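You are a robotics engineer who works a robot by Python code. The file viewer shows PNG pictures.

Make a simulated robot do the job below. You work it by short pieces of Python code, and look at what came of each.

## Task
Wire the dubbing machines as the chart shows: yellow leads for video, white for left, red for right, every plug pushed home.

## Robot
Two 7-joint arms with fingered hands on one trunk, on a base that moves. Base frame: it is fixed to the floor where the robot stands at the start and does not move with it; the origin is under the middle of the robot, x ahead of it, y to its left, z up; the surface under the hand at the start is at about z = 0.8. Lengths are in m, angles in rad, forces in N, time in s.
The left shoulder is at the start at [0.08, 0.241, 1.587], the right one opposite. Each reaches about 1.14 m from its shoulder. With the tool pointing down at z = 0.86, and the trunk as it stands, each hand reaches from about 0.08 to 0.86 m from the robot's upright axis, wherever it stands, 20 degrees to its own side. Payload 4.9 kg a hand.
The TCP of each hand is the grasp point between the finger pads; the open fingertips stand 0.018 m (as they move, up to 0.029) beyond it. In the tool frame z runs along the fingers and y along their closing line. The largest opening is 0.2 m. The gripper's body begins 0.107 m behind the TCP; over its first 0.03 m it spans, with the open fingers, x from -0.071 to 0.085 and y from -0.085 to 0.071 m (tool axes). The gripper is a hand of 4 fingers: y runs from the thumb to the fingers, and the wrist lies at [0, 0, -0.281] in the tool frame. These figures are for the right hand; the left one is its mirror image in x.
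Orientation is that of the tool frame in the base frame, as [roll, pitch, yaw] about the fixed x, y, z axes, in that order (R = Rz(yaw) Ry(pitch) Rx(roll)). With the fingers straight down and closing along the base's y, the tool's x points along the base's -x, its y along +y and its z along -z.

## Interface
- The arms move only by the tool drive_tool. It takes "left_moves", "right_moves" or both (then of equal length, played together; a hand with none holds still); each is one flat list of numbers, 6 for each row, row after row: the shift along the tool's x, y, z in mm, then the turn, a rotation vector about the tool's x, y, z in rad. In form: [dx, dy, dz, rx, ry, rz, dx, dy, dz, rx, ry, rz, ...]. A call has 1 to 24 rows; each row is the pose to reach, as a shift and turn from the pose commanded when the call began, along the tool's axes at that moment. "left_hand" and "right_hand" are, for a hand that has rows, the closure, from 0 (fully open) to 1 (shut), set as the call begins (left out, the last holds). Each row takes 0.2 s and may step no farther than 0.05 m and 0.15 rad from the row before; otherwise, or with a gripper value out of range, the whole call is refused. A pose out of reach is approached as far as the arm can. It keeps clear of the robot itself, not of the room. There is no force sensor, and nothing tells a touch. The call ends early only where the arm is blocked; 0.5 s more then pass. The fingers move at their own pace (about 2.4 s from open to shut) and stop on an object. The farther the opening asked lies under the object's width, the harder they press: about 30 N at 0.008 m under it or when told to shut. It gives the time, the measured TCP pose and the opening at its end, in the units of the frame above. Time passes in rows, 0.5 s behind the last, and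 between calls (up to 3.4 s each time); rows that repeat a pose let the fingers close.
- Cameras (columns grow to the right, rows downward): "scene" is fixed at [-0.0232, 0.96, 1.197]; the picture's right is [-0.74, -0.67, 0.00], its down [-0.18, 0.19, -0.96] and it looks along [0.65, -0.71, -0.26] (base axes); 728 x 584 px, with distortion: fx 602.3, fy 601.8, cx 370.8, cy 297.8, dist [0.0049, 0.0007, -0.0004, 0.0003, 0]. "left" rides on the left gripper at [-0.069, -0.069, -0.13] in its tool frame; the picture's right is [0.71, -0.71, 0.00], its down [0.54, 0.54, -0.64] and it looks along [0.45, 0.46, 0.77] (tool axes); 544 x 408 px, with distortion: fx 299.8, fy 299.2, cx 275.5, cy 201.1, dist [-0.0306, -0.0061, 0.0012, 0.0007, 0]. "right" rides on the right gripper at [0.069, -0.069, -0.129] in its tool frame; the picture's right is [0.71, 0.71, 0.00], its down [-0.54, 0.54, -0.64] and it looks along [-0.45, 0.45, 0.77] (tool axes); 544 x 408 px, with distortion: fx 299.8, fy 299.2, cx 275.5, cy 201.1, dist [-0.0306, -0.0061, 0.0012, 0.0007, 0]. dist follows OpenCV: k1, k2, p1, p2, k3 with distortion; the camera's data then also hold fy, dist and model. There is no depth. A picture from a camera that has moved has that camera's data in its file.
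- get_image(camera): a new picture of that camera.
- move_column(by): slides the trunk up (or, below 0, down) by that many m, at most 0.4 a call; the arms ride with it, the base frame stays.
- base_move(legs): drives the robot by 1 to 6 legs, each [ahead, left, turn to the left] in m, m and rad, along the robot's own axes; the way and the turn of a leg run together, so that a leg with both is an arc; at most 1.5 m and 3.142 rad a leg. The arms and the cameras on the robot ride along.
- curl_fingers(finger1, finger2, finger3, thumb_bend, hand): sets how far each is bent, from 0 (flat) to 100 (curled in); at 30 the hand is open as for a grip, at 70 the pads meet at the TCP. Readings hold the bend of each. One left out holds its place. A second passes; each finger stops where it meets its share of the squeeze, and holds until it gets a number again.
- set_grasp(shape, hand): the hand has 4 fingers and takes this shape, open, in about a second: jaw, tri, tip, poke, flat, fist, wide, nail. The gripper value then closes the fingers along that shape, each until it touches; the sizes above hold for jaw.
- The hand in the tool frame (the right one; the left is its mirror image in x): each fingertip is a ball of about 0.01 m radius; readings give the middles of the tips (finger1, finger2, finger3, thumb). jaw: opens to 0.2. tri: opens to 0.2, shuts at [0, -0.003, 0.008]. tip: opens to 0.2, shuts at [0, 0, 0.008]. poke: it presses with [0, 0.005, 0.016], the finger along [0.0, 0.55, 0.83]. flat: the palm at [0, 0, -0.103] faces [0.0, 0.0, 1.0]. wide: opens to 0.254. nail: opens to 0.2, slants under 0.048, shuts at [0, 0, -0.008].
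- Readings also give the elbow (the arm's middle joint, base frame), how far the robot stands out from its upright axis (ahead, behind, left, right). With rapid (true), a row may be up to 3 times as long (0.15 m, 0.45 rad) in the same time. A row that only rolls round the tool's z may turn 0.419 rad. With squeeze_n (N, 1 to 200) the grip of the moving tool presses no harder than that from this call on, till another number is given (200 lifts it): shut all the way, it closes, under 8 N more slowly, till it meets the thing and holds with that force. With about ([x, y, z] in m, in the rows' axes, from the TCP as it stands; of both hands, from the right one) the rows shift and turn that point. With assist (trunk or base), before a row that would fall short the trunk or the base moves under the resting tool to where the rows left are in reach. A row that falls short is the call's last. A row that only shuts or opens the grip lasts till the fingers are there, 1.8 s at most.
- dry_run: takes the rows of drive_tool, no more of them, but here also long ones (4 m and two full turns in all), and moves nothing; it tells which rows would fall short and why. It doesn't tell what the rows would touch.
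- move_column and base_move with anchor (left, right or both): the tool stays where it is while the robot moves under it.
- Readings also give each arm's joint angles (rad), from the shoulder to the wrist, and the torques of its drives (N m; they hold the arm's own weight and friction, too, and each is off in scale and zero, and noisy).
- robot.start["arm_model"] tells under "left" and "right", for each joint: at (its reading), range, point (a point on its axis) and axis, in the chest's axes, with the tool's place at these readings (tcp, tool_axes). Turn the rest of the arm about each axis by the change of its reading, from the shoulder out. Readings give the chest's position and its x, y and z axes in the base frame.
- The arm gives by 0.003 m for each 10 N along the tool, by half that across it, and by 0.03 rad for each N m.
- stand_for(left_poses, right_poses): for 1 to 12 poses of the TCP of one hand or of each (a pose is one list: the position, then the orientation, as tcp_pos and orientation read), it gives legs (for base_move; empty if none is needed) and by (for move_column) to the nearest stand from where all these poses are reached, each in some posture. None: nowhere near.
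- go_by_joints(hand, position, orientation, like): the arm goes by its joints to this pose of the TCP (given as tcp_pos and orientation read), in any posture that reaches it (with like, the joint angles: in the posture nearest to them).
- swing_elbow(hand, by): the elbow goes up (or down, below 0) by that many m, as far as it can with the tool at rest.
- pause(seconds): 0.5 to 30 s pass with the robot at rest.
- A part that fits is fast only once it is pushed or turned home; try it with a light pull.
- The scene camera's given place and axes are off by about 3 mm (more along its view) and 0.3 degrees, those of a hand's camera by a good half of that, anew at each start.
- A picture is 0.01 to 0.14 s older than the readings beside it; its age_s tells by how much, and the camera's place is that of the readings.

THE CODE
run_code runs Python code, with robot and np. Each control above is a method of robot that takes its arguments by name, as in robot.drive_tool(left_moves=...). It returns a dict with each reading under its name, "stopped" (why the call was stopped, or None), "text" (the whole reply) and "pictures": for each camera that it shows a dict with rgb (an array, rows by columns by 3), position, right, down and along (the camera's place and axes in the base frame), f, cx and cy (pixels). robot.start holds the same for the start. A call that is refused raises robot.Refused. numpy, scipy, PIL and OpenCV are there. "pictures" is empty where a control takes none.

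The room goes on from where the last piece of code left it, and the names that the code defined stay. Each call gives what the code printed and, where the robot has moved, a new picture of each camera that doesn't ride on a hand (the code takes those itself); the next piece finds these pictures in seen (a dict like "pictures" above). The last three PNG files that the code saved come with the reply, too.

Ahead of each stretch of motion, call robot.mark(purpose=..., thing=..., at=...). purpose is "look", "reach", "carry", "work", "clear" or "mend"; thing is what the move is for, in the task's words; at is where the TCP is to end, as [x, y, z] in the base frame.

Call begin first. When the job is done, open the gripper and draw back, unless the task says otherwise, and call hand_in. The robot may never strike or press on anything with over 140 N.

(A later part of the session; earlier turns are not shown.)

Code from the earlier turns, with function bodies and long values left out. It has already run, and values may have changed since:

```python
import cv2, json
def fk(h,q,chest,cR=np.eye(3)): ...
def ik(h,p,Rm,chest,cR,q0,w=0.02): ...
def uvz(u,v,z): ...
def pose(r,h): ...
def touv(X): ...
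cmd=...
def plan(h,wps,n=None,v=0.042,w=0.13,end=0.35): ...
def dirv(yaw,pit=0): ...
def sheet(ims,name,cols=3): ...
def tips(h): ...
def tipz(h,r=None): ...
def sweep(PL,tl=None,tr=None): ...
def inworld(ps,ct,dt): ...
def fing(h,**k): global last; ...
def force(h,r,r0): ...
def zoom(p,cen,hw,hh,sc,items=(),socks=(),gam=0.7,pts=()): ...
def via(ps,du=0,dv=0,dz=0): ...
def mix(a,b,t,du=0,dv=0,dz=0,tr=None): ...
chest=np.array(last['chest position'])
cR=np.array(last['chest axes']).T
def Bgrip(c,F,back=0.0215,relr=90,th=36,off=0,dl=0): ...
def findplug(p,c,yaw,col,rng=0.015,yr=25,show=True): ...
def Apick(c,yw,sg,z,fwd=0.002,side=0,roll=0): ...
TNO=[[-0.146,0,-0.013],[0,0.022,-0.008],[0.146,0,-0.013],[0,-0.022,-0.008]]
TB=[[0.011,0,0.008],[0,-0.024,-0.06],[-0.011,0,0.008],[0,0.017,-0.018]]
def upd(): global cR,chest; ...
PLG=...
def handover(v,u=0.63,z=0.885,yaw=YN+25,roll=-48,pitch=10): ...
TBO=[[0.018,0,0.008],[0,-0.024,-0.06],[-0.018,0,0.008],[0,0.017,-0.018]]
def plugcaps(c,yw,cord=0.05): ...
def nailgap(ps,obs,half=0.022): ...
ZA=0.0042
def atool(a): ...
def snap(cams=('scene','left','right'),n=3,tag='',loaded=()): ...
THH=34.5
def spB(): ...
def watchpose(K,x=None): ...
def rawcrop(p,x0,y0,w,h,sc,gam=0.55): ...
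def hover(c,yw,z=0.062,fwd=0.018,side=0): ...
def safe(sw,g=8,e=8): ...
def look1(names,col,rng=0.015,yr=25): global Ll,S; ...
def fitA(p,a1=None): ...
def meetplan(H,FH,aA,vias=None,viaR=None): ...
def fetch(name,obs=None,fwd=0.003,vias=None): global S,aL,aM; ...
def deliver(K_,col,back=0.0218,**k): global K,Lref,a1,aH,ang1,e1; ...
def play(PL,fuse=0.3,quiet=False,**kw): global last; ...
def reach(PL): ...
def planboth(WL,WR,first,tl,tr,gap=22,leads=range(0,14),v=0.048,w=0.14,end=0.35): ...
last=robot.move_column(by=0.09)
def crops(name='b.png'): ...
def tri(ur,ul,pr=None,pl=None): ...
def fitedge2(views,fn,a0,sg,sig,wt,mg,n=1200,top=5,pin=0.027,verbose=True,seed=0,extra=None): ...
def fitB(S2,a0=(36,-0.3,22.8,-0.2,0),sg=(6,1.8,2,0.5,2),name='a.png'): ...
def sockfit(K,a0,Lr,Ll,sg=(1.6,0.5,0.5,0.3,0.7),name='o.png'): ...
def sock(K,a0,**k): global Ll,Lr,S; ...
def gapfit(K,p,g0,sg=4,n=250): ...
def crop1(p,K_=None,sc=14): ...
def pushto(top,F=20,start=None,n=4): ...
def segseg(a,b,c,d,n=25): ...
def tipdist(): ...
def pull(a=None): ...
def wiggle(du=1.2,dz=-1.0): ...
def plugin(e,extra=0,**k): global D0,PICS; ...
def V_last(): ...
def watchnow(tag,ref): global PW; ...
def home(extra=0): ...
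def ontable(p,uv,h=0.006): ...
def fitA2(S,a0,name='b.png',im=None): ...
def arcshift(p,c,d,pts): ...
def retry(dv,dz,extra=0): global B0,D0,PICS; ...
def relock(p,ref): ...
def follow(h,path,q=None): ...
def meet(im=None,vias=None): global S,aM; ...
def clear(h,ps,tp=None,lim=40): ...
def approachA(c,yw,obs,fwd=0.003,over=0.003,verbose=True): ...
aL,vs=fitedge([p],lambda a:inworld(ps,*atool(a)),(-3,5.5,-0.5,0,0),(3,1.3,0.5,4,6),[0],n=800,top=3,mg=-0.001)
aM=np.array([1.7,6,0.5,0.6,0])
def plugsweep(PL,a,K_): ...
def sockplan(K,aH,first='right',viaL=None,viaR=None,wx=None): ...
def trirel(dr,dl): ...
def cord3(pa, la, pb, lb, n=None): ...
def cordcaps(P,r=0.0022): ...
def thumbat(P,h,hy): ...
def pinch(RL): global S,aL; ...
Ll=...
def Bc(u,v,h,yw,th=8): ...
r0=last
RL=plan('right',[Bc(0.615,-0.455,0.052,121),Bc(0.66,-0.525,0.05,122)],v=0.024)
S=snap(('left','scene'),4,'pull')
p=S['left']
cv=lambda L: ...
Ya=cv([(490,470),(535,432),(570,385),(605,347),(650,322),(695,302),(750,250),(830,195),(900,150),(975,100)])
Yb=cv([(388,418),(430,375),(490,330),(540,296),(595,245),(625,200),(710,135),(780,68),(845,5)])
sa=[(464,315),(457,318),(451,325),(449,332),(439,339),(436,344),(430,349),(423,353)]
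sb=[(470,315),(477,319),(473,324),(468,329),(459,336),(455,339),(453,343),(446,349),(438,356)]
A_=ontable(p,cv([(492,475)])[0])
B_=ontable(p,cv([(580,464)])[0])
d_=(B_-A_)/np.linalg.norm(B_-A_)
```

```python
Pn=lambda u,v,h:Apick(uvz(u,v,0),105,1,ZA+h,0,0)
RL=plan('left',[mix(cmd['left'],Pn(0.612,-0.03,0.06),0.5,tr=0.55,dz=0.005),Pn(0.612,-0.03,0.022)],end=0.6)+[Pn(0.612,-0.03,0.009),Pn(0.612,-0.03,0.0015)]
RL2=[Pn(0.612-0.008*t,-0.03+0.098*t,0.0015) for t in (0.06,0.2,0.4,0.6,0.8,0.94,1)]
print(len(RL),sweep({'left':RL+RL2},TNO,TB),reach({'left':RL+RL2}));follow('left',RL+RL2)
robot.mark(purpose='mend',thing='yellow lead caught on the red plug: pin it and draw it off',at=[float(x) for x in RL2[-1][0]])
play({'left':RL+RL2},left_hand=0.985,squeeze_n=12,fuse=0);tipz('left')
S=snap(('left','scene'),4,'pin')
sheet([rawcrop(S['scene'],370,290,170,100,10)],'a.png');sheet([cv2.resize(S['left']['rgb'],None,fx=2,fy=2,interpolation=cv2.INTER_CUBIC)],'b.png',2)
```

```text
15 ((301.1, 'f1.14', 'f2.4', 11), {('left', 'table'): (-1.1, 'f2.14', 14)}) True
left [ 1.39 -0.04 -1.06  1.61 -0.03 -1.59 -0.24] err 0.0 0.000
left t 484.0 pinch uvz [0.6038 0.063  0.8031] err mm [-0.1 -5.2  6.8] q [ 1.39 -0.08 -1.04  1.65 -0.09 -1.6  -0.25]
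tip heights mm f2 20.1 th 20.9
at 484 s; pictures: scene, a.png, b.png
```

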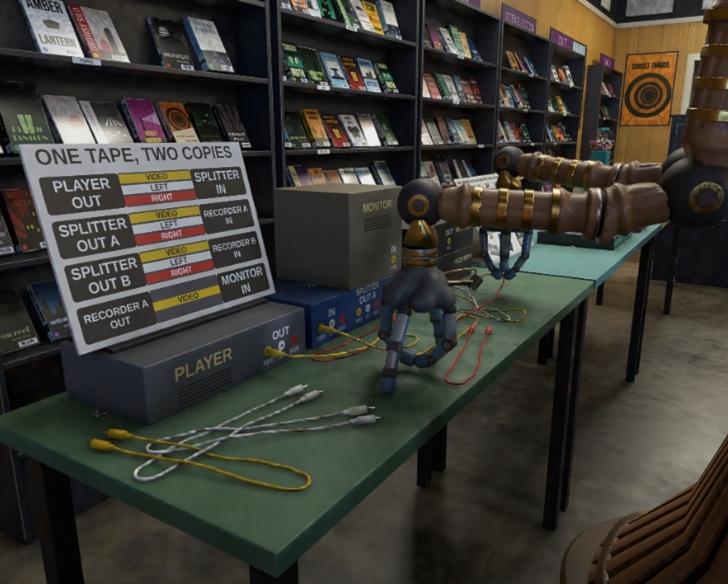

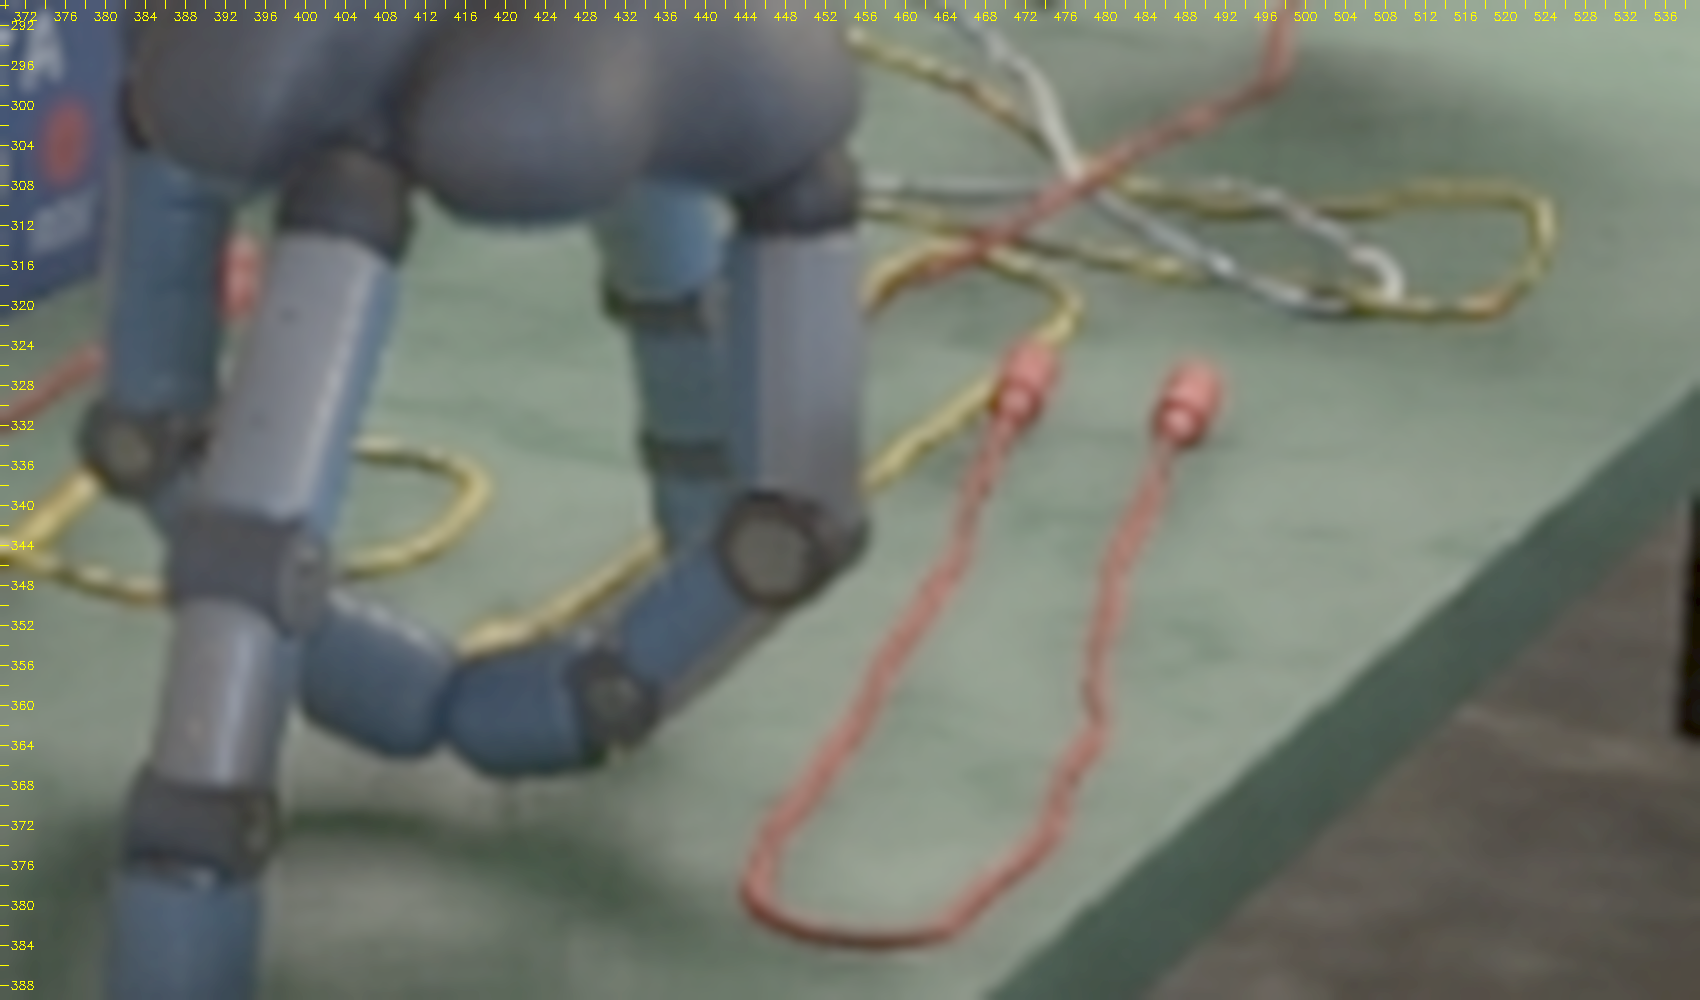

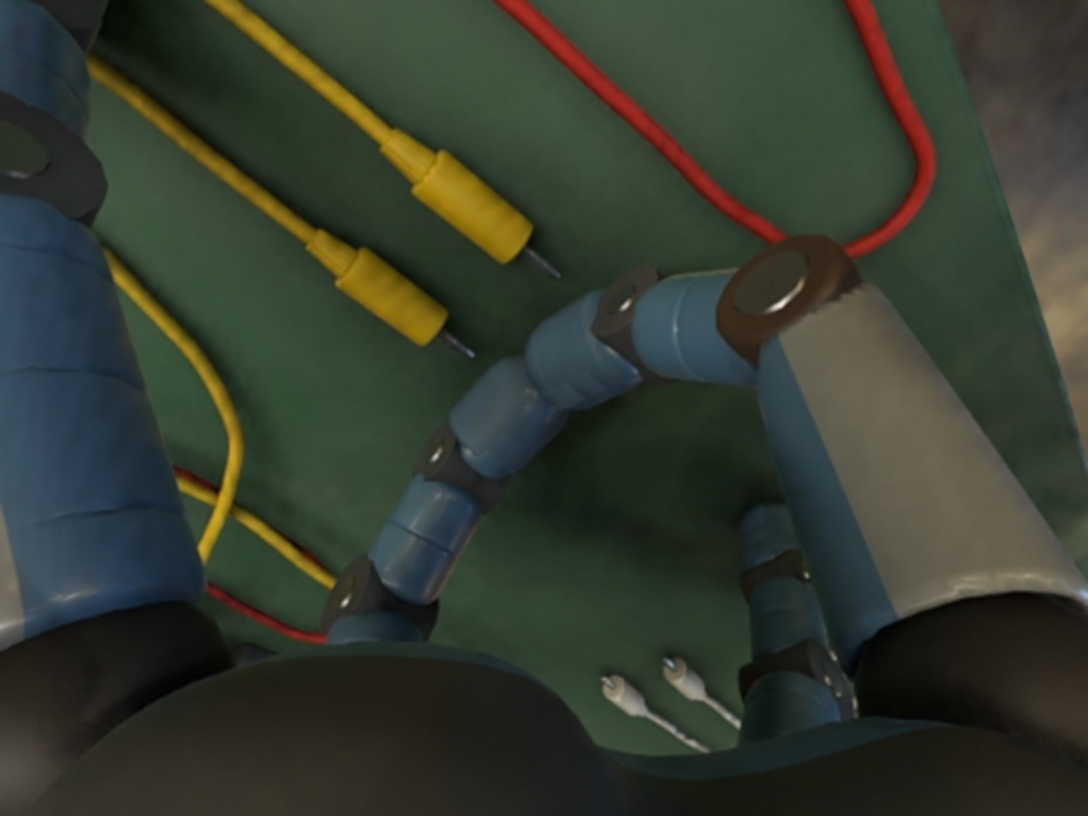

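```python
p=S['left'];tips('left')
for k,(a_,b_) in {'Y3a':((172,132),(237,178)),'Y3b':((213,85),(280,138))}.items():
    A_=ontable(p,a_);B_=ontable(p,b_);d_=(B_-A_)/np.linalg.norm(B_-A_);PLG[k]=findplug(p,B_-0.027*d_,np.degrees(np.arctan2(d_[1],d_[0])),'Y',0.006,10)
m=(PLG['Y3a'][0]+PLG['Y3b'][0])/2;print(touv(m),np.linalg.norm(PLG['Y3a'][0]-PLG['Y3b'][0]))
for k,(a_,b_) in {'W2a':((315,353),(302,338)),'W2b':((346,344),(333,329))}.items(): print(k,touv(ontable(p,a_)),touv(ontable(p,b_)))
```

```text
t 484.0 [18.0, 75.0, 28.0, 87.0] [[-128.1, 0.4, 0.0], [0.0, 8.0, -7.6], [113.2, 0.0, 7.1], [0.3, -5.8, -8.4]]
coarse [0.6214 0.0251 0.8046] 102 0.97 fine [0.6211 0.0249 0.8046] 103.6 q 0.98 seen 1.00
coarse [0.5893 0.022  0.8046] 107 0.96 fine [0.5891 0.0213 0.8046] 107.0 q 0.98 seen 1.00
[0.6051 0.0231 0.8046] 0.03220030257830513
W2a [0.7221 0.2754 0.8046] [0.7104 0.2359 0.8046]
W2b [0.6853 0.2789 0.8046] [0.6768 0.2405 0.8046]
at 484 s; pictures: none, as the robot has not moved
```

```python
mu,mv_,_=touv(m)
RL=[Pn(0.604,0.062,0.02),Pn(0.605,0.04,0.025),Pn(mu,mv_,0.02),Pn(mu,mv_,0.0098)]
RL2=[Pn(mu-0.006*t,mv_+0.10*t,0.0098) for t in (0.06,0.2,0.4,0.6,0.8,0.94,1)]
print(sweep({'left':RL+RL2},TNO,TB),reach({'left':RL+RL2}))
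robot.mark(purpose='mend',thing='yellow lead caught on the red plug: press on its plugs and draw it off',at=[float(x) for x in RL2[-1][0]])
play({'left':RL+RL2},left_hand=0.955,squeeze_n=200,fuse=0);tipz('left');tips('left')
S=snap(('left','scene'),4,'pin')
sheet([rawcrop(S['scene'],370,290,170,100,10)],'a.png');sheet([cv2.resize(S['left']['rgb'],None,fx=2,fy=2,interpolation=cv2.INTER_CUBIC)],'b.png',2)
```

```text
((354.6, 'f1.14', 'f2.4', 2), {('left', 'table'): (7.2, 'f2.14', 3)}) True
left t 486.7 pinch uvz [0.5986 0.1218 0.8053] err mm [-0.4 -1.3  0.7] q [ 1.41  0.   -0.99  1.62  0.   -1.61 -0.32]
tip heights mm f2 22.9 th 23.1
t 486.7 [0.0, 73.0, 0.0, 63.0] [[-146.0, 0.3, -12.5], [-0.4, 14.0, -8.3], [146.0, -0.5, -12.6], [0.3, -14.5, -8.4]]
at 487 s; pictures: scene, a.png, b.png
```

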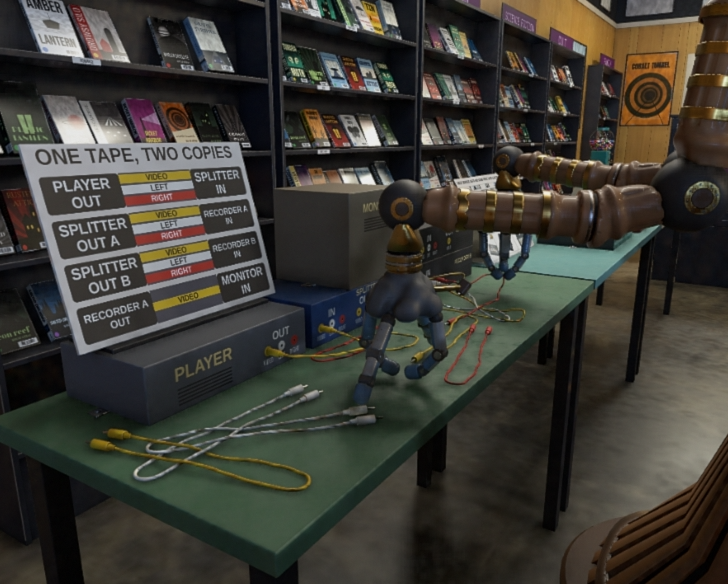

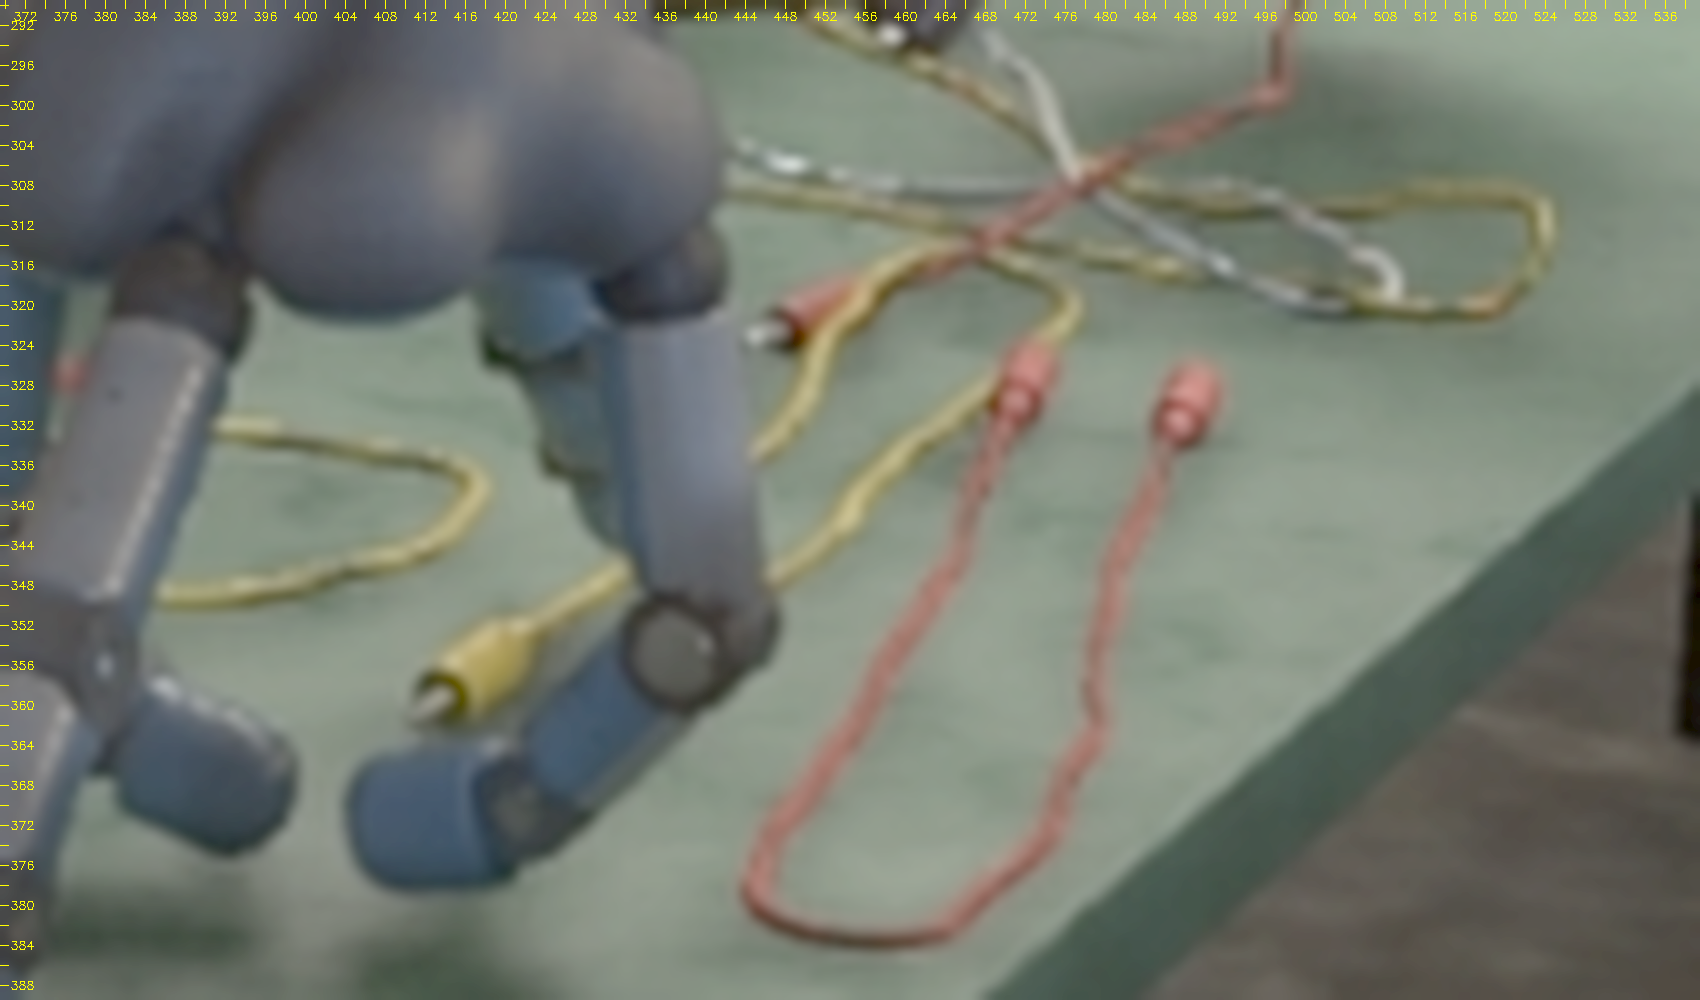

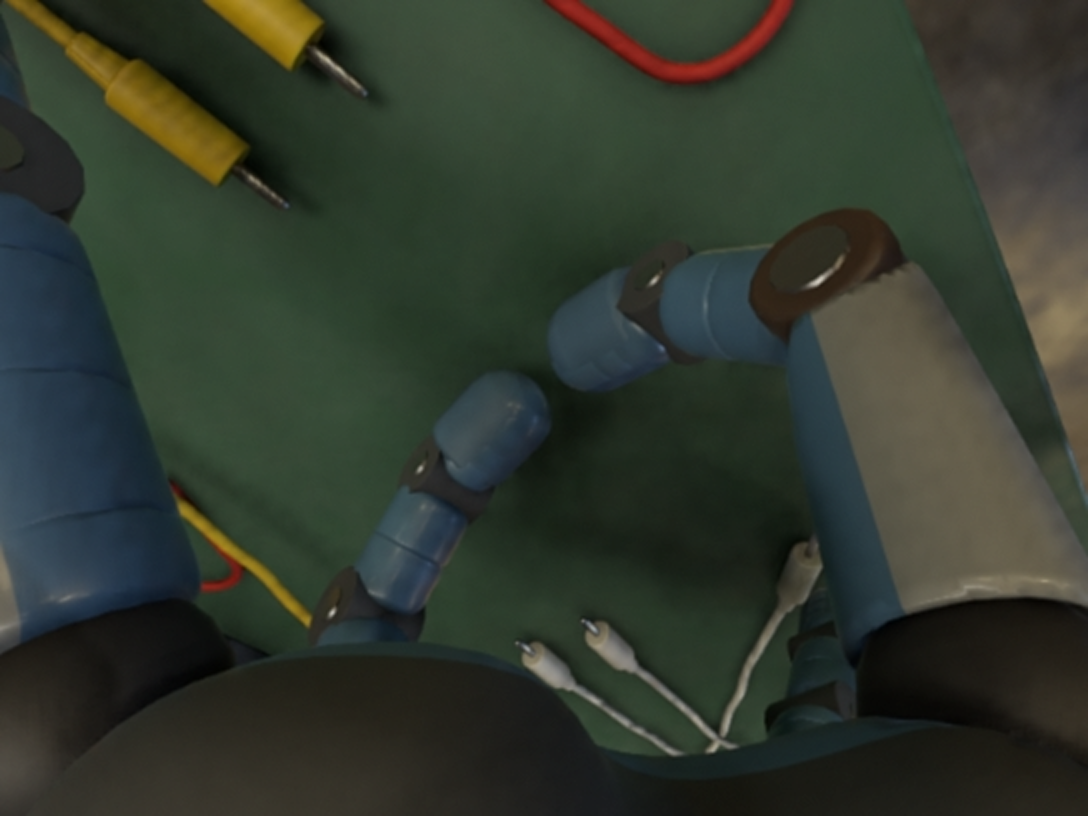

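```python
RL=plan('left',[Pn(0.602,0.06,0.027),Pn(mu+0.001,mv_-0.018,0.019)],v=0.04,end=0.7)+[Pn(mu+0.001,mv_-0.019,0.0064)]
RL2=[Pn(mu+0.001-0.006*t,mv_-0.019+0.108*t,0.0064) for t in (0.05,0.17,0.38,0.6,0.8,0.94,1)]
print(len(RL),sweep({'left':RL+RL2},TNO,TB),reach({'left':RL+RL2}))
robot.mark(purpose='mend',thing='yellow lead caught on the red plug: press on its plugs and draw it off',at=[float(x) for x in RL2[-1][0]])
play({'left':RL+RL2},fuse=0);tipz('left');tips('left')
S=snap(('left','scene'),4,'pin')
sheet([rawcrop(S['scene'],370,290,170,100,10)],'a.png');sheet([cv2.resize(S['left']['rgb'],None,fx=2,fy=2,interpolation=cv2.INTER_CUBIC)],'b.png',2)
```

```text
5 ((337.1, 'f1.14', 'f2.4', 3), {('left', 'table'): (3.8, 'f2.14', 4)}) True
left t 489.6 pinch uvz [0.5997 0.1099 0.8022] err mm [-0.4 -2.2  1. ] q [ 1.42 -0.01 -1.01  1.62 -0.01 -1.61 -0.31]
tip heights mm f2 19.9 th 20.0
t 489.6 [0.0, 73.0, 0.0, 63.0] [[-146.0, 0.3, -12.5], [-0.4, 14.0, -8.3], [146.0, -0.5, -12.6], [0.3, -14.5, -8.4]]
at 490 s; pictures: scene, a.png, b.png
```

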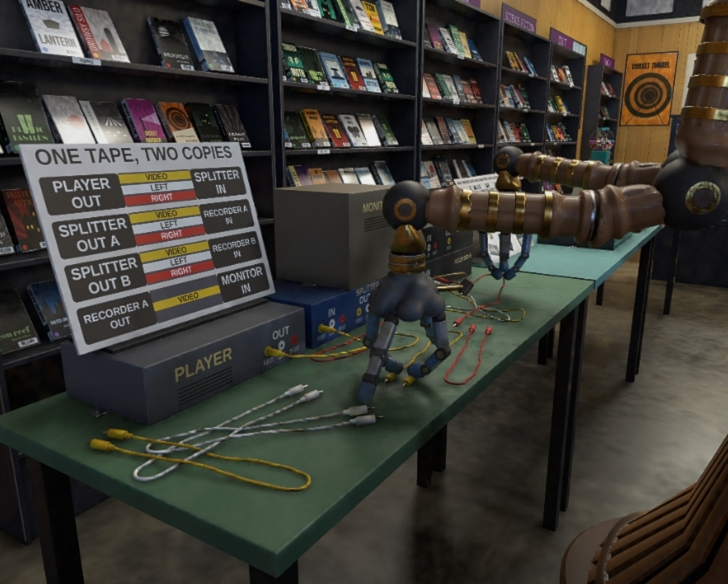

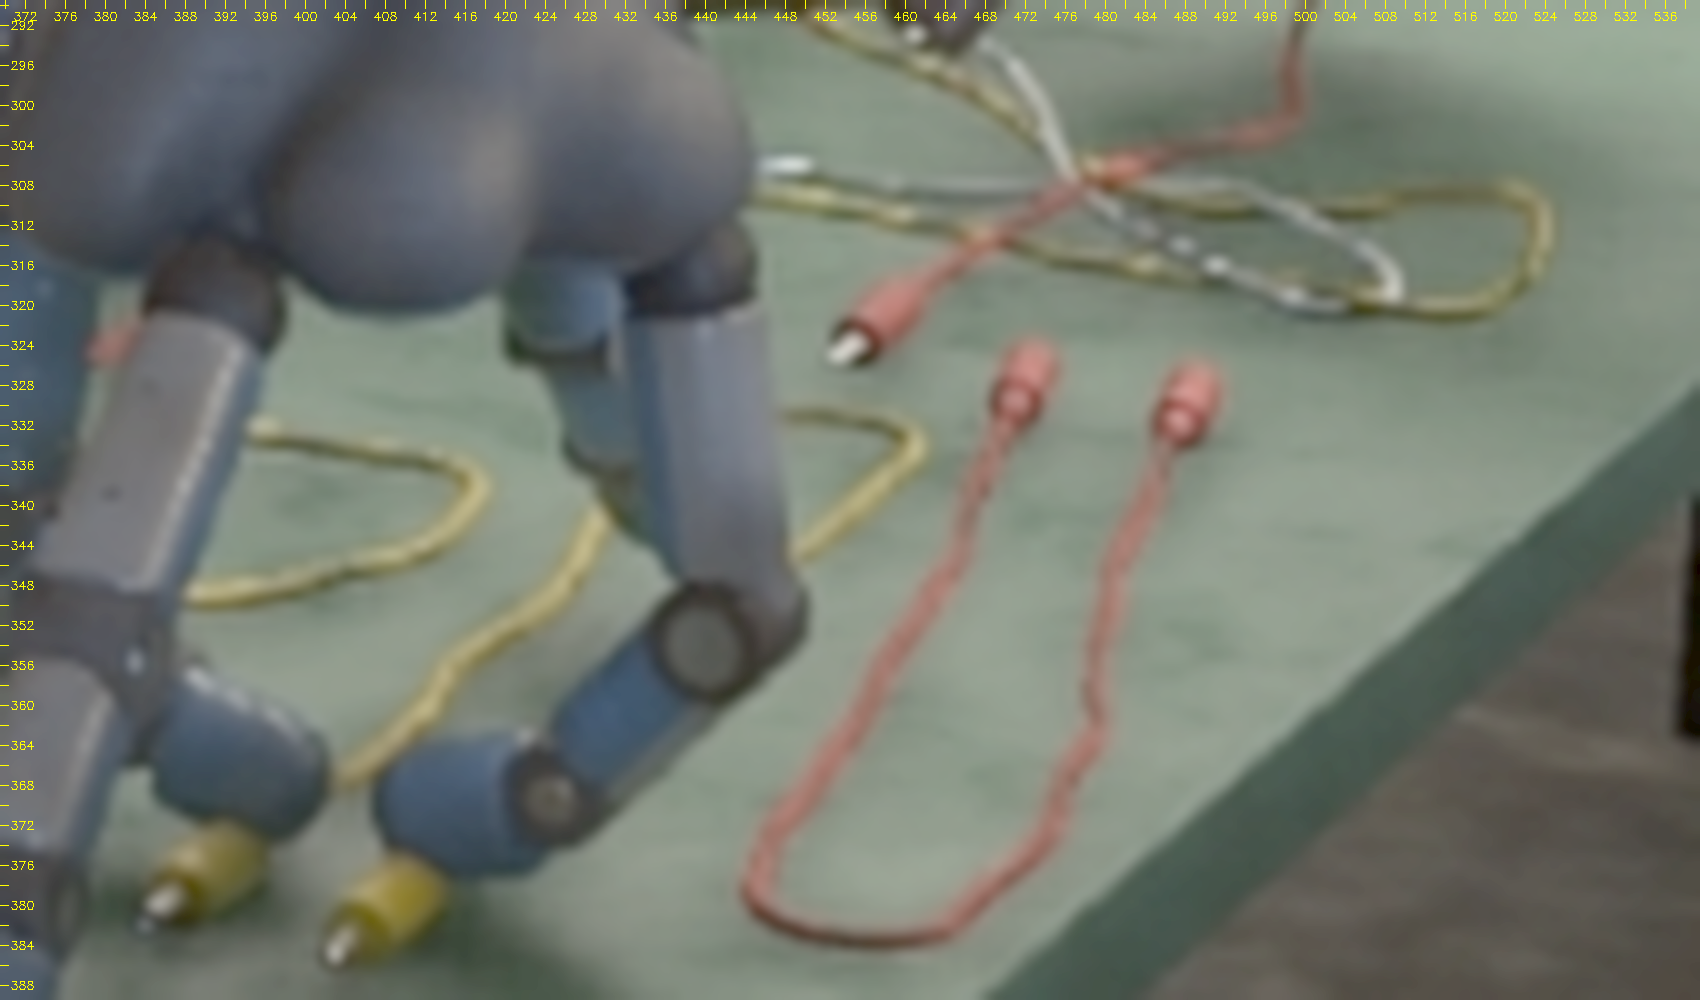

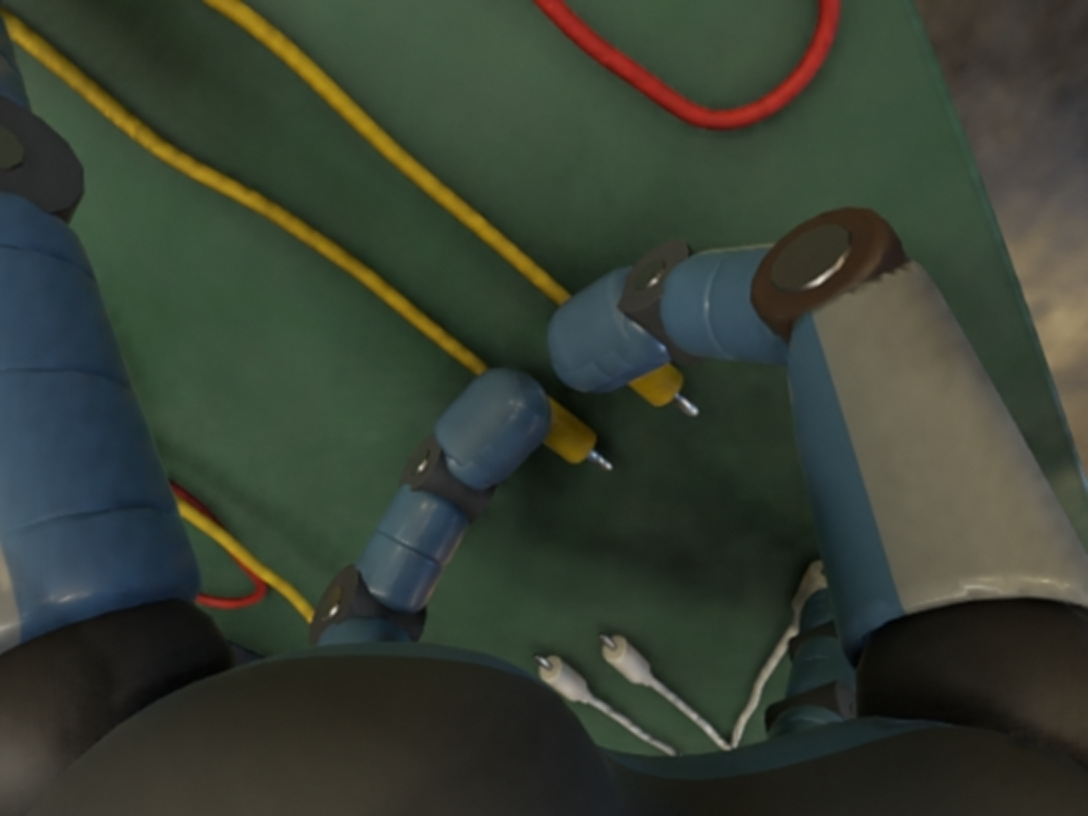

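```python
for k,(a_,b_) in {'Y3a':((277,208),(305,233)),'Y3b':((320,185),(347,206))}.items():
    B_=ontable(S['left'],b_);yw=PLG[k][1];PLG[k]=(B_-0.027*dirv(np.radians(yw)),yw);print(k,touv(PLG[k][0]))
PLG['R2a']=findplug(S['scene'],ontable(S['scene'],(457.7,321.3)),100,'R',0.006,25);c,yw=PLG['R2a']
H,FH=handover(-0.25,0.63);waitB=Bgrip(H,FH,relr=100,th=THH,off=0.17);hv=hover(c,yw,z=0.07,fwd=0.03,side=0.008)
robot.mark(purpose='mend',thing='lay the red cord down and let go',at=[float(x) for x in Bc(0.66,-0.52,0.022,122)[0]])
play({'right':[Bc(0.66,-0.523,0.036,122),Bc(0.66,-0.52,0.022,122)]},quiet=True);fing('right',finger1=67,finger3=67)
WL=[via(cmd['left'],dz=0.035,dv=-0.012),mix(via(cmd['left'],dz=0.06),hv,0.5,dz=0.01),hv];WR=[via(cmd['right'],dz=0.045,du=-0.004),mix(via(cmd['right'],dz=0.07),waitB,0.5,dz=0.02),waitB]
PL,sw=planboth(WL,WR,'right',TNO,TBO,gap=20);follow('left',PL['left']);follow('right',PL['right'])
THING='red plug (other end of the lead in Recorder B)'
if safe(sw,8,5):
    robot.mark(purpose='reach',thing=THING,at=[float(x) for x in hv[0]])
    play(PL,left_hand=0.87,squeeze_n=200);look1(['R2a'],'R',0.02,25)
```

```text
Y3a [0.6127 0.1312 0.8046]
Y3b [0.5816 0.1288 0.8046]
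coarse [ 0.6466 -0.2184  0.8046] 114 0.73 fine [ 0.6474 -0.2145  0.8046] 104.7 q 0.94 seen 1.00
right t 492.4 [67.0, 100.0, 67.0, 82.0] [[17.6, 0.6, 7.7], [0.0, -24.6, -60.0], [-18.5, 0.8, 7.5], [0.2, 16.2, -16.6]]
rows 16 lead 0 ((102.3, 'f1.14', 'f3.14', 15), {('left', 'table'): (17.5, 'f2.14', 0)})
left [ 0.92  0.16 -1.32  1.69  0.16 -1.73  0.51] err 0.0 0.000
right [ 0.04 -0.31  0.22  1.82  1.23 -1.47 -0.57] err 0.0 0.000
right t 497.1 pinch uvz [ 0.558  -0.4059  0.948 ] err mm [ 0.1 -0.5 -1.5] q [-0.38 -0.37  0.49  1.83  1.33 -1.32 -0.53]
left t 497.1 pinch uvz [ 0.6355 -0.1853  0.8618] err mm [-1.5  0.   1.2] q [ 0.99  0.17 -1.4   1.7   0.16 -1.73  0.52]
left lock mm [ 0.1 -1.6 -0.5] mrad [-0.5  0.5 -1.8] [('aR', [-0.1, -0.1])]
R2a coarse [ 0.655  -0.2221  0.8046] 83 1.00 fine [ 0.6544 -0.2226  0.8046] 84.7 q 0.98 seen 1.00
at 497 s; pictures: scene, a.png
```

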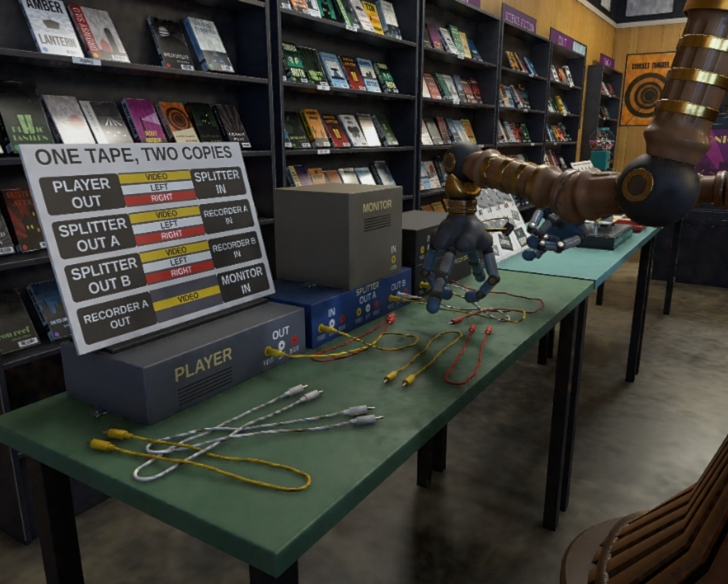

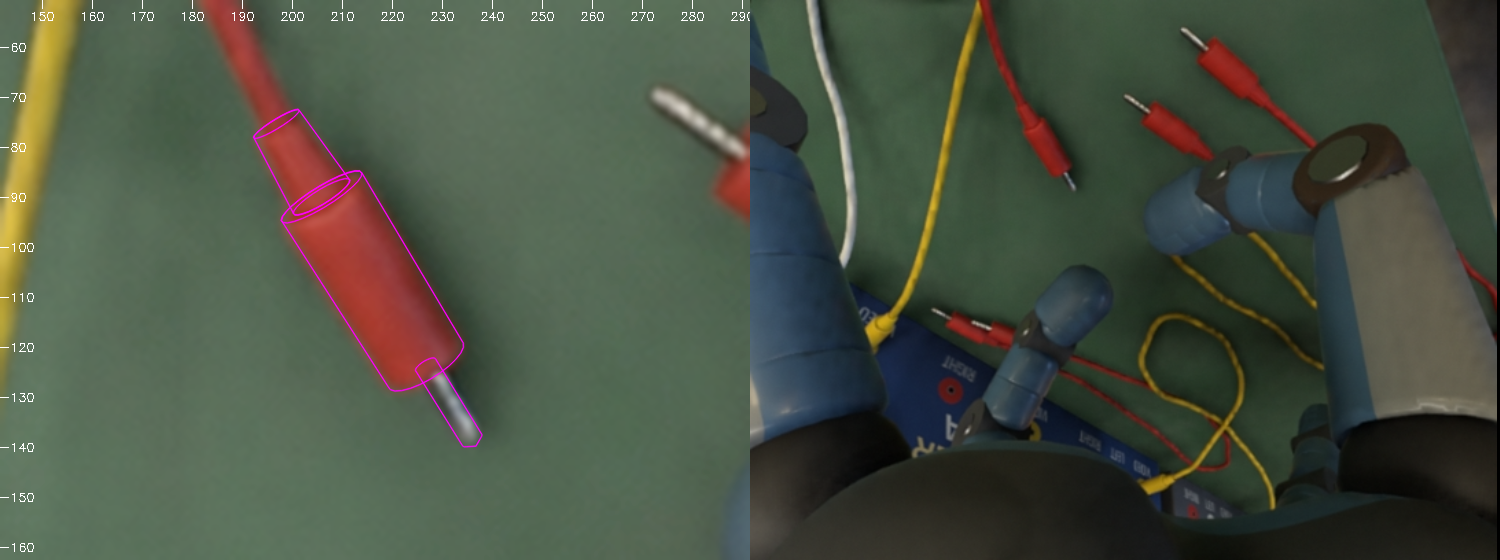

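```python
def heldA():
    b=last['left_bend'];return max(b[0],b[2])>8
def meet(im=None,vias=None):
    global aM,S
    PL,sw=meetplan(H,FH,aL,vias)
    if not safe(sw,3,5): print('CHECK PATH');return False
    robot.mark(purpose='carry',thing=THING+', to the right hand',at=[float(x) for x in PL['left'][-1][0]])
    r=play(PL,quiet=True);tips('left')
    S=snap(('left','right'),3,'meet')
    if not heldA(): print('LOST?');sheet([S['left']['rgb'],S['right']['rgb']],'b.png',2);return False
    a_,im2=fitA(S['left'],aL);aM=fitA2(S,(a_+aL)/2);return True
for k in ('R3a','R3b'): PLG[k]=findplug(Ll,*PLG[k],'R',0.008,12)
ob=plugcaps(*PLG['R3a']);print(nailgap(Apick(*PLG['R2a'],1,ZA,0.002,0),ob))
ok=fetch('R2a',obs=ob,fwd=0.003);print(ok)
```

```text
coarse [ 0.6034 -0.1921  0.8046] -67 0.91 fine [ 0.6033 -0.1915  0.8046] -65.5 q 0.98 seen 1.00
coarse [ 0.5686 -0.196   0.8046] -66 0.96 fine [ 0.5686 -0.1963  0.8046] -66.8 q 0.97 seen 1.00
-0.9068415361931907
end clear {'table': (-5.6, 'f2.14')}
left t 498.8 pinch uvz [ 0.6589 -0.2207  0.7929] err mm [-0.2 -0.9  1.6] q [ 0.72  0.32 -1.37  1.45  0.32 -1.52  0.36]
tip heights mm f2 9.7 th 10.6
spacing 24.1 t 501.0 [16.0, 75.0, 24.0, 63.0] [[-130.4, -0.1, -0.5], [1.2, 11.5, -10.8], [119.0, -0.5, 4.4], [0.1, -12.6, -9.8]]
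edge fit [-1.7 -0.3 -2.6  0.5  3. ] scores [66] off [] alts [65, 65, 65]
rows 12 lead 1 ((17.7, 'f1.6', 'f1.14', 6), {})
POSTURE left [ 1.42  0.74 -2.35  1.82  0.49 -0.42 -0.22]
t 504.9 [16.0, 75.0, 26.0, 63.0] [[-128.9, -0.3, 0.0], [1.2, 11.5, -10.8], [116.4, -0.1, 6.1], [0.1, -12.6, -9.8]]
edge fit [-1.4 -0.2 -2.5 -0.2  1.3] scores [76] off [] alts [76, 75, 75]
edge fit [-1.7 -0.4 -2.8 -0.4  1.1] scores [73, 1] off [[1.9, 0.3]] alts [50, 49, 47, 47]
True
at 505 s; pictures: scene, a.png, b.png
```

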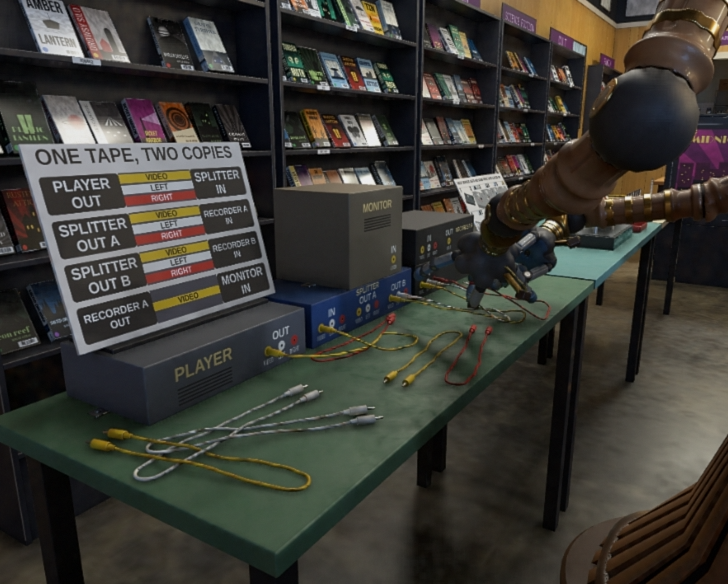

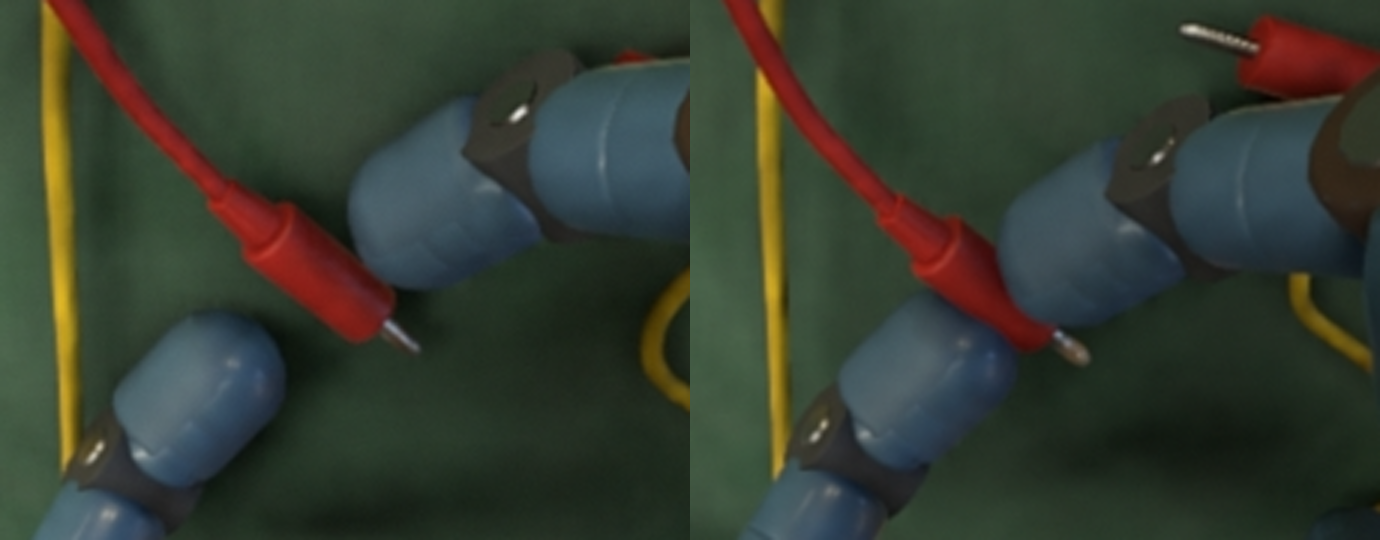

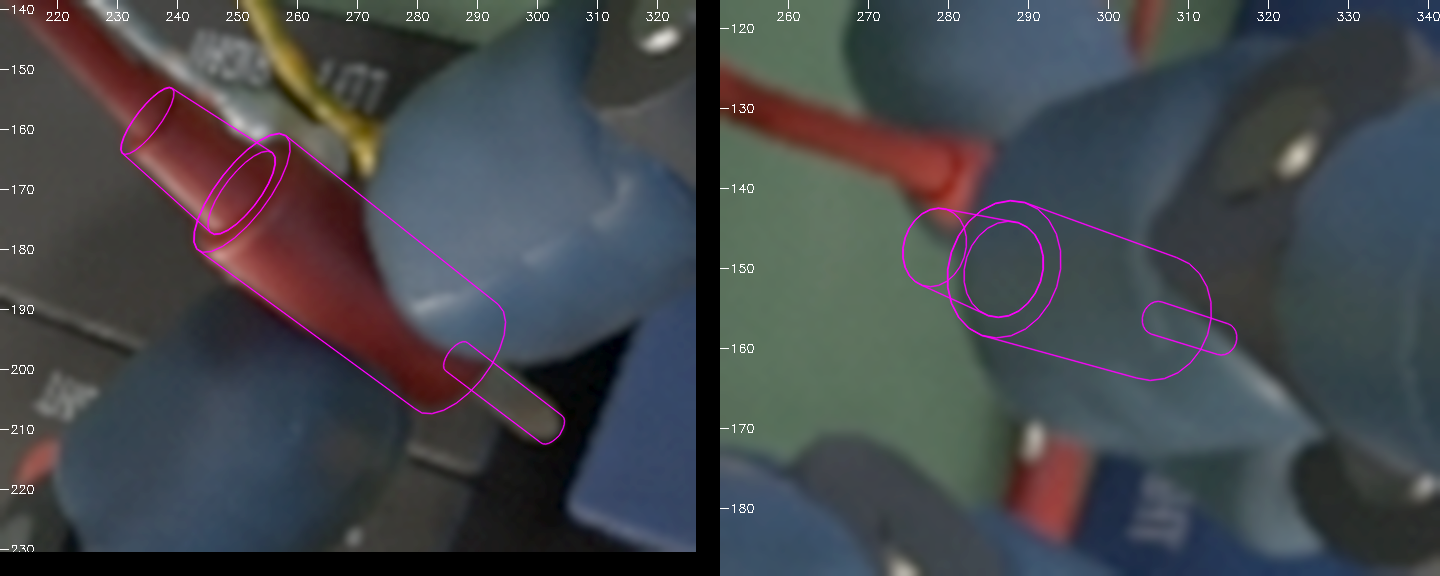

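```python
q=np.array(last['left_joint angles']);print(last['left_elbow'],fk('left',q,chest,cR)[2][3],fk('left',np.array([1.2,-0.35,-0.8,1.75,0.55,-1.45,-1.75]),chest,cR)[2][3])
dz=fk('left',np.array([1.2,-0.35,-0.8,1.75,0.55,-1.45,-1.75]),chest,cR)[2][3][2]-fk('left',q,chest,cR)[2][3][2];print(dz)
robot.mark(purpose='carry',thing=THING+': left elbow down for the hand-over',at=[float(x) for x in cmd['left'][0]])
last=robot.swing_elbow(hand='left',by=float(dz));upd();print(last['clock'],last['stopped'],np.round(last['left_joint angles'],2),np.round(touv(pose(last,'left')[0]-cmd['left'][0])*1e3,1));tips('left')
S=snap(('left','right'),4,'meet')
def fitA2(S,a0,name='b.png',im=None,sg=(2.5,1.8,2.5,6,9)):
    ps=pose(S['left']['read'],'left');t=np.array(S['left']['read']['left_fingertips']);ym=(t[1,1]+t[3,1])*500
    def extra(c,d):
        ct=ps[1].T@(c-ps[0])*1e3;dt=ps[1].T@d;y0=ct[1]-ct[0]*dt[1]/dt[0];return 0.5*((y0-ym+0.5)/0.6)**2
    a,vs=fitedge2([S['left'],S['right']],lambda a:inworld(ps,*atool(a)),a0,sg,[0,0.0009],[0.7,2.5],[0.0008,0.0],n=3000,top=6,extra=extra)
    cd=inworld(ps,*atool(a));sheet(([im] if im is not None else [])+[zoom(vs[0],cd[0],58,46,6,[cd]),zoom(vs[1],cd[0],45,36,8,[cd])],name,2);return a
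aM=fitA2(S,aM)
```

```text
[0.2085, 0.2538, 1.2175] [0.2089 0.2544 1.2162] [ 0.1865 -0.1571  1.1351]
-0.08108987044942029
506.7 None [ 1.86  0.49 -2.4   1.82  0.75 -0.65 -0.83] [ 0.2  0.  -1.9]
t 506.7 [16.0, 75.0, 26.0, 63.0] [[-128.9, -0.3, 0.0], [1.2, 11.5, -10.8], [116.4, -0.1, 6.1], [0.1, -12.6, -9.8]]
edge fit [-2.7 -2.1 -5.6  2.2  5.1] scores [68, 7] off [[-0.5, -1.9]] alts [60, 60, 59, 58, 56, 42]
at 507 s; pictures: scene, b.png
```

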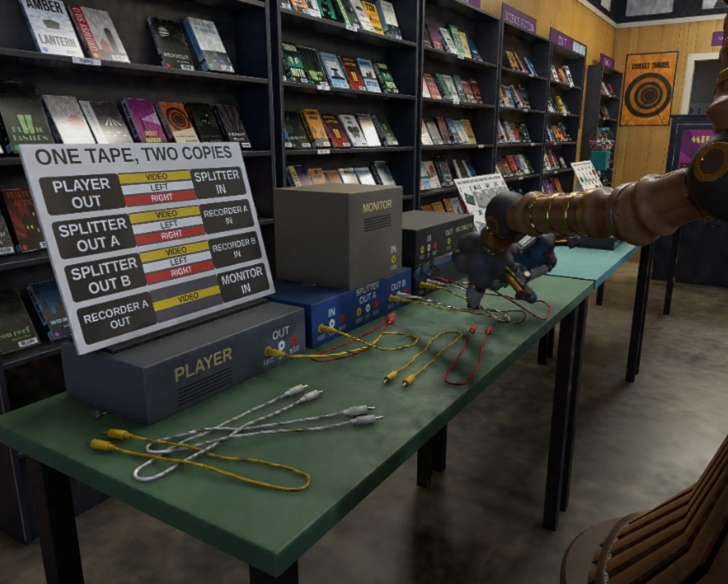

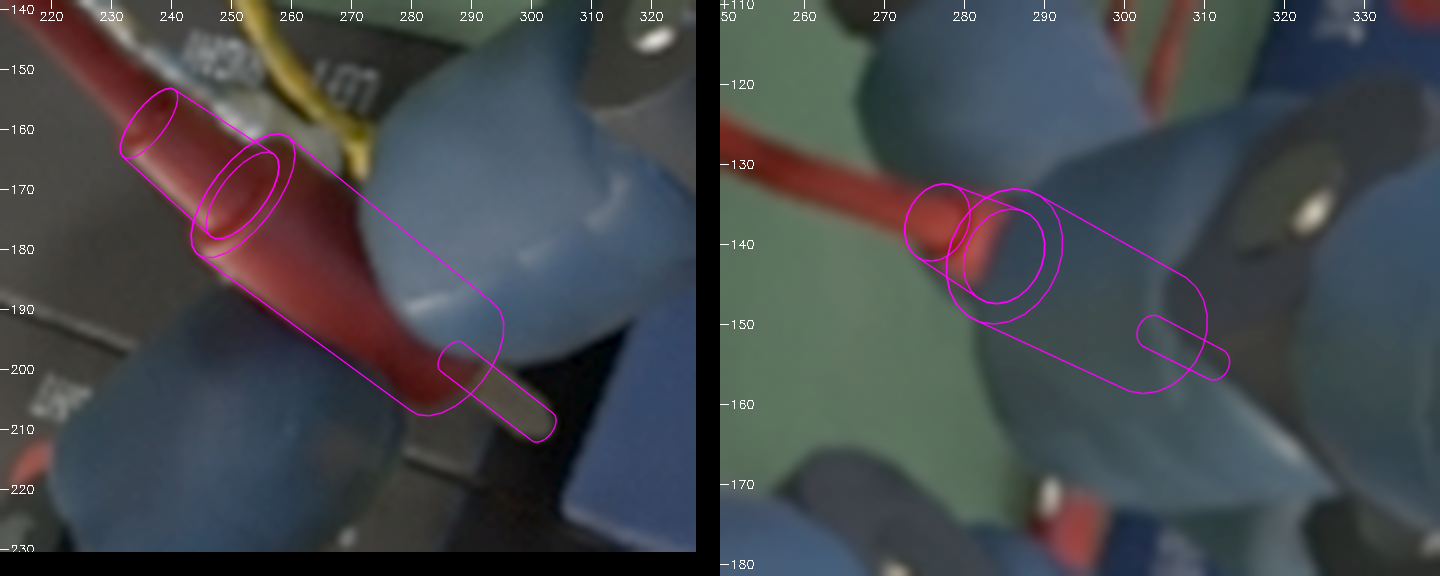

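```python
_planboth0=planboth
def endq(h,path):
    q=np.array(last[h+'_joint angles']);w=-9;lo=np.array(robot.start['arm_model'][h]['range']);mg=9
    for ps in path:
        q,ep,er=ik(h,ps[0],ps[1],chest,cR,q);w=max(w,q[5]);mg=min(mg,(q-lo[:,0]).min(),(lo[:,1]-q).min())
    return q,w,mg
def planboth(WL,WR,first,tl,tr,**k):
    upd();PL,sw=_planboth0(WL,WR,first,tl,tr,**k)
    for h in PL:
        q,w,mg=endq(h,PL[h]);print('  ',h,np.round(q,2),'j6 max %.2f margin %.2f'%(w,mg))
        if w>-0.45 and w>last[h+'_joint angles'][5]+0.05: print('WRIST');return PL,((-99,),{})
    return PL,sw
print(endq('left',plan('left',[watchpose('bR')])))
aM=aM+[0,-0.2,-0.7,0,0]
ok=deliver('bR','red');print(ok)
if ok: crops()
```

```text
(array([ 0.9348,  0.7799, -1.6424,  1.3551,  1.4972, -1.4619, -1.3079]), np.float64(-0.7609987039838333), np.float64(0.11977804559581973))
3 [(2.7, 'f2.13', 'th.14'), (4.4, 'th.14', 'f3.14'), (5.4, 'th.14', 'f1.14')]
right t 509.0 [70.0, 100.0, 70.0, 83.0] [[11.3, 0.5, 8.1], [-0.4, -24.7, -60.2], [-8.7, 0.9, 6.5], [0.2, 17.9, -17.0]]
B spacing 20.1
POSTURE left [ 1.7   0.69 -2.37  1.91  0.74 -0.56 -0.62]
B spacing 20.1
edge fit [35.9 -2.1 21.8 -0.3 -0.1] scores [12, 53] off [[-1.5, 0.3]] alts [55, 54, 54, 52, 50]
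rows 10 lead 0 ((22.9, 'f2.10', 'palm', 8), {('left', 'split'): (16.8, 'f3.14', 9), ('left', 'mon'): (16.8, 'f3.14', 9), ('right', 'table'): (20.7, 'f1.14', 9)})
   right [-0.45  0.09 -0.1   1.44 -0.35 -1.    0.65] j6 max -0.83 margin 0.75
   left [ 0.89  0.97 -1.88  1.35  1.75 -1.24 -1.32] j6 max -0.58 margin 0.26
plugs (3.4, 'bW', 'f1.12', 9, 10)
B spacing 20.1
left lock mm [-0.3 -0.4  0.6] mrad [-1.1 -0.6 -0.7] [('bR', [-0.2, -0.0]), ('RAY', [0.0, 0.1])]
right lock mm [ 0.2 -1.1 -0.3] mrad [-0.3  0.1 -0.7] [('aR', [-0.1, 0.0])]
edge fit [35.5 -2.  21.4 -0.4 -0.8] scores [4, 36] off [[-0.5, -0.3]] alts [33, 33, 32]
pin tip - socket [-5.5 -1.  -0.3] (shift [-0.2 -0.   0. ] ) yaw, pitch [-0.7  0.4]
True
socket px [321.1 188.3] [377.9 280.8] tip px [316.2 187.9] [374.3 277.3]
at 514 s; pictures: scene, a.png, o.png, b.png
```

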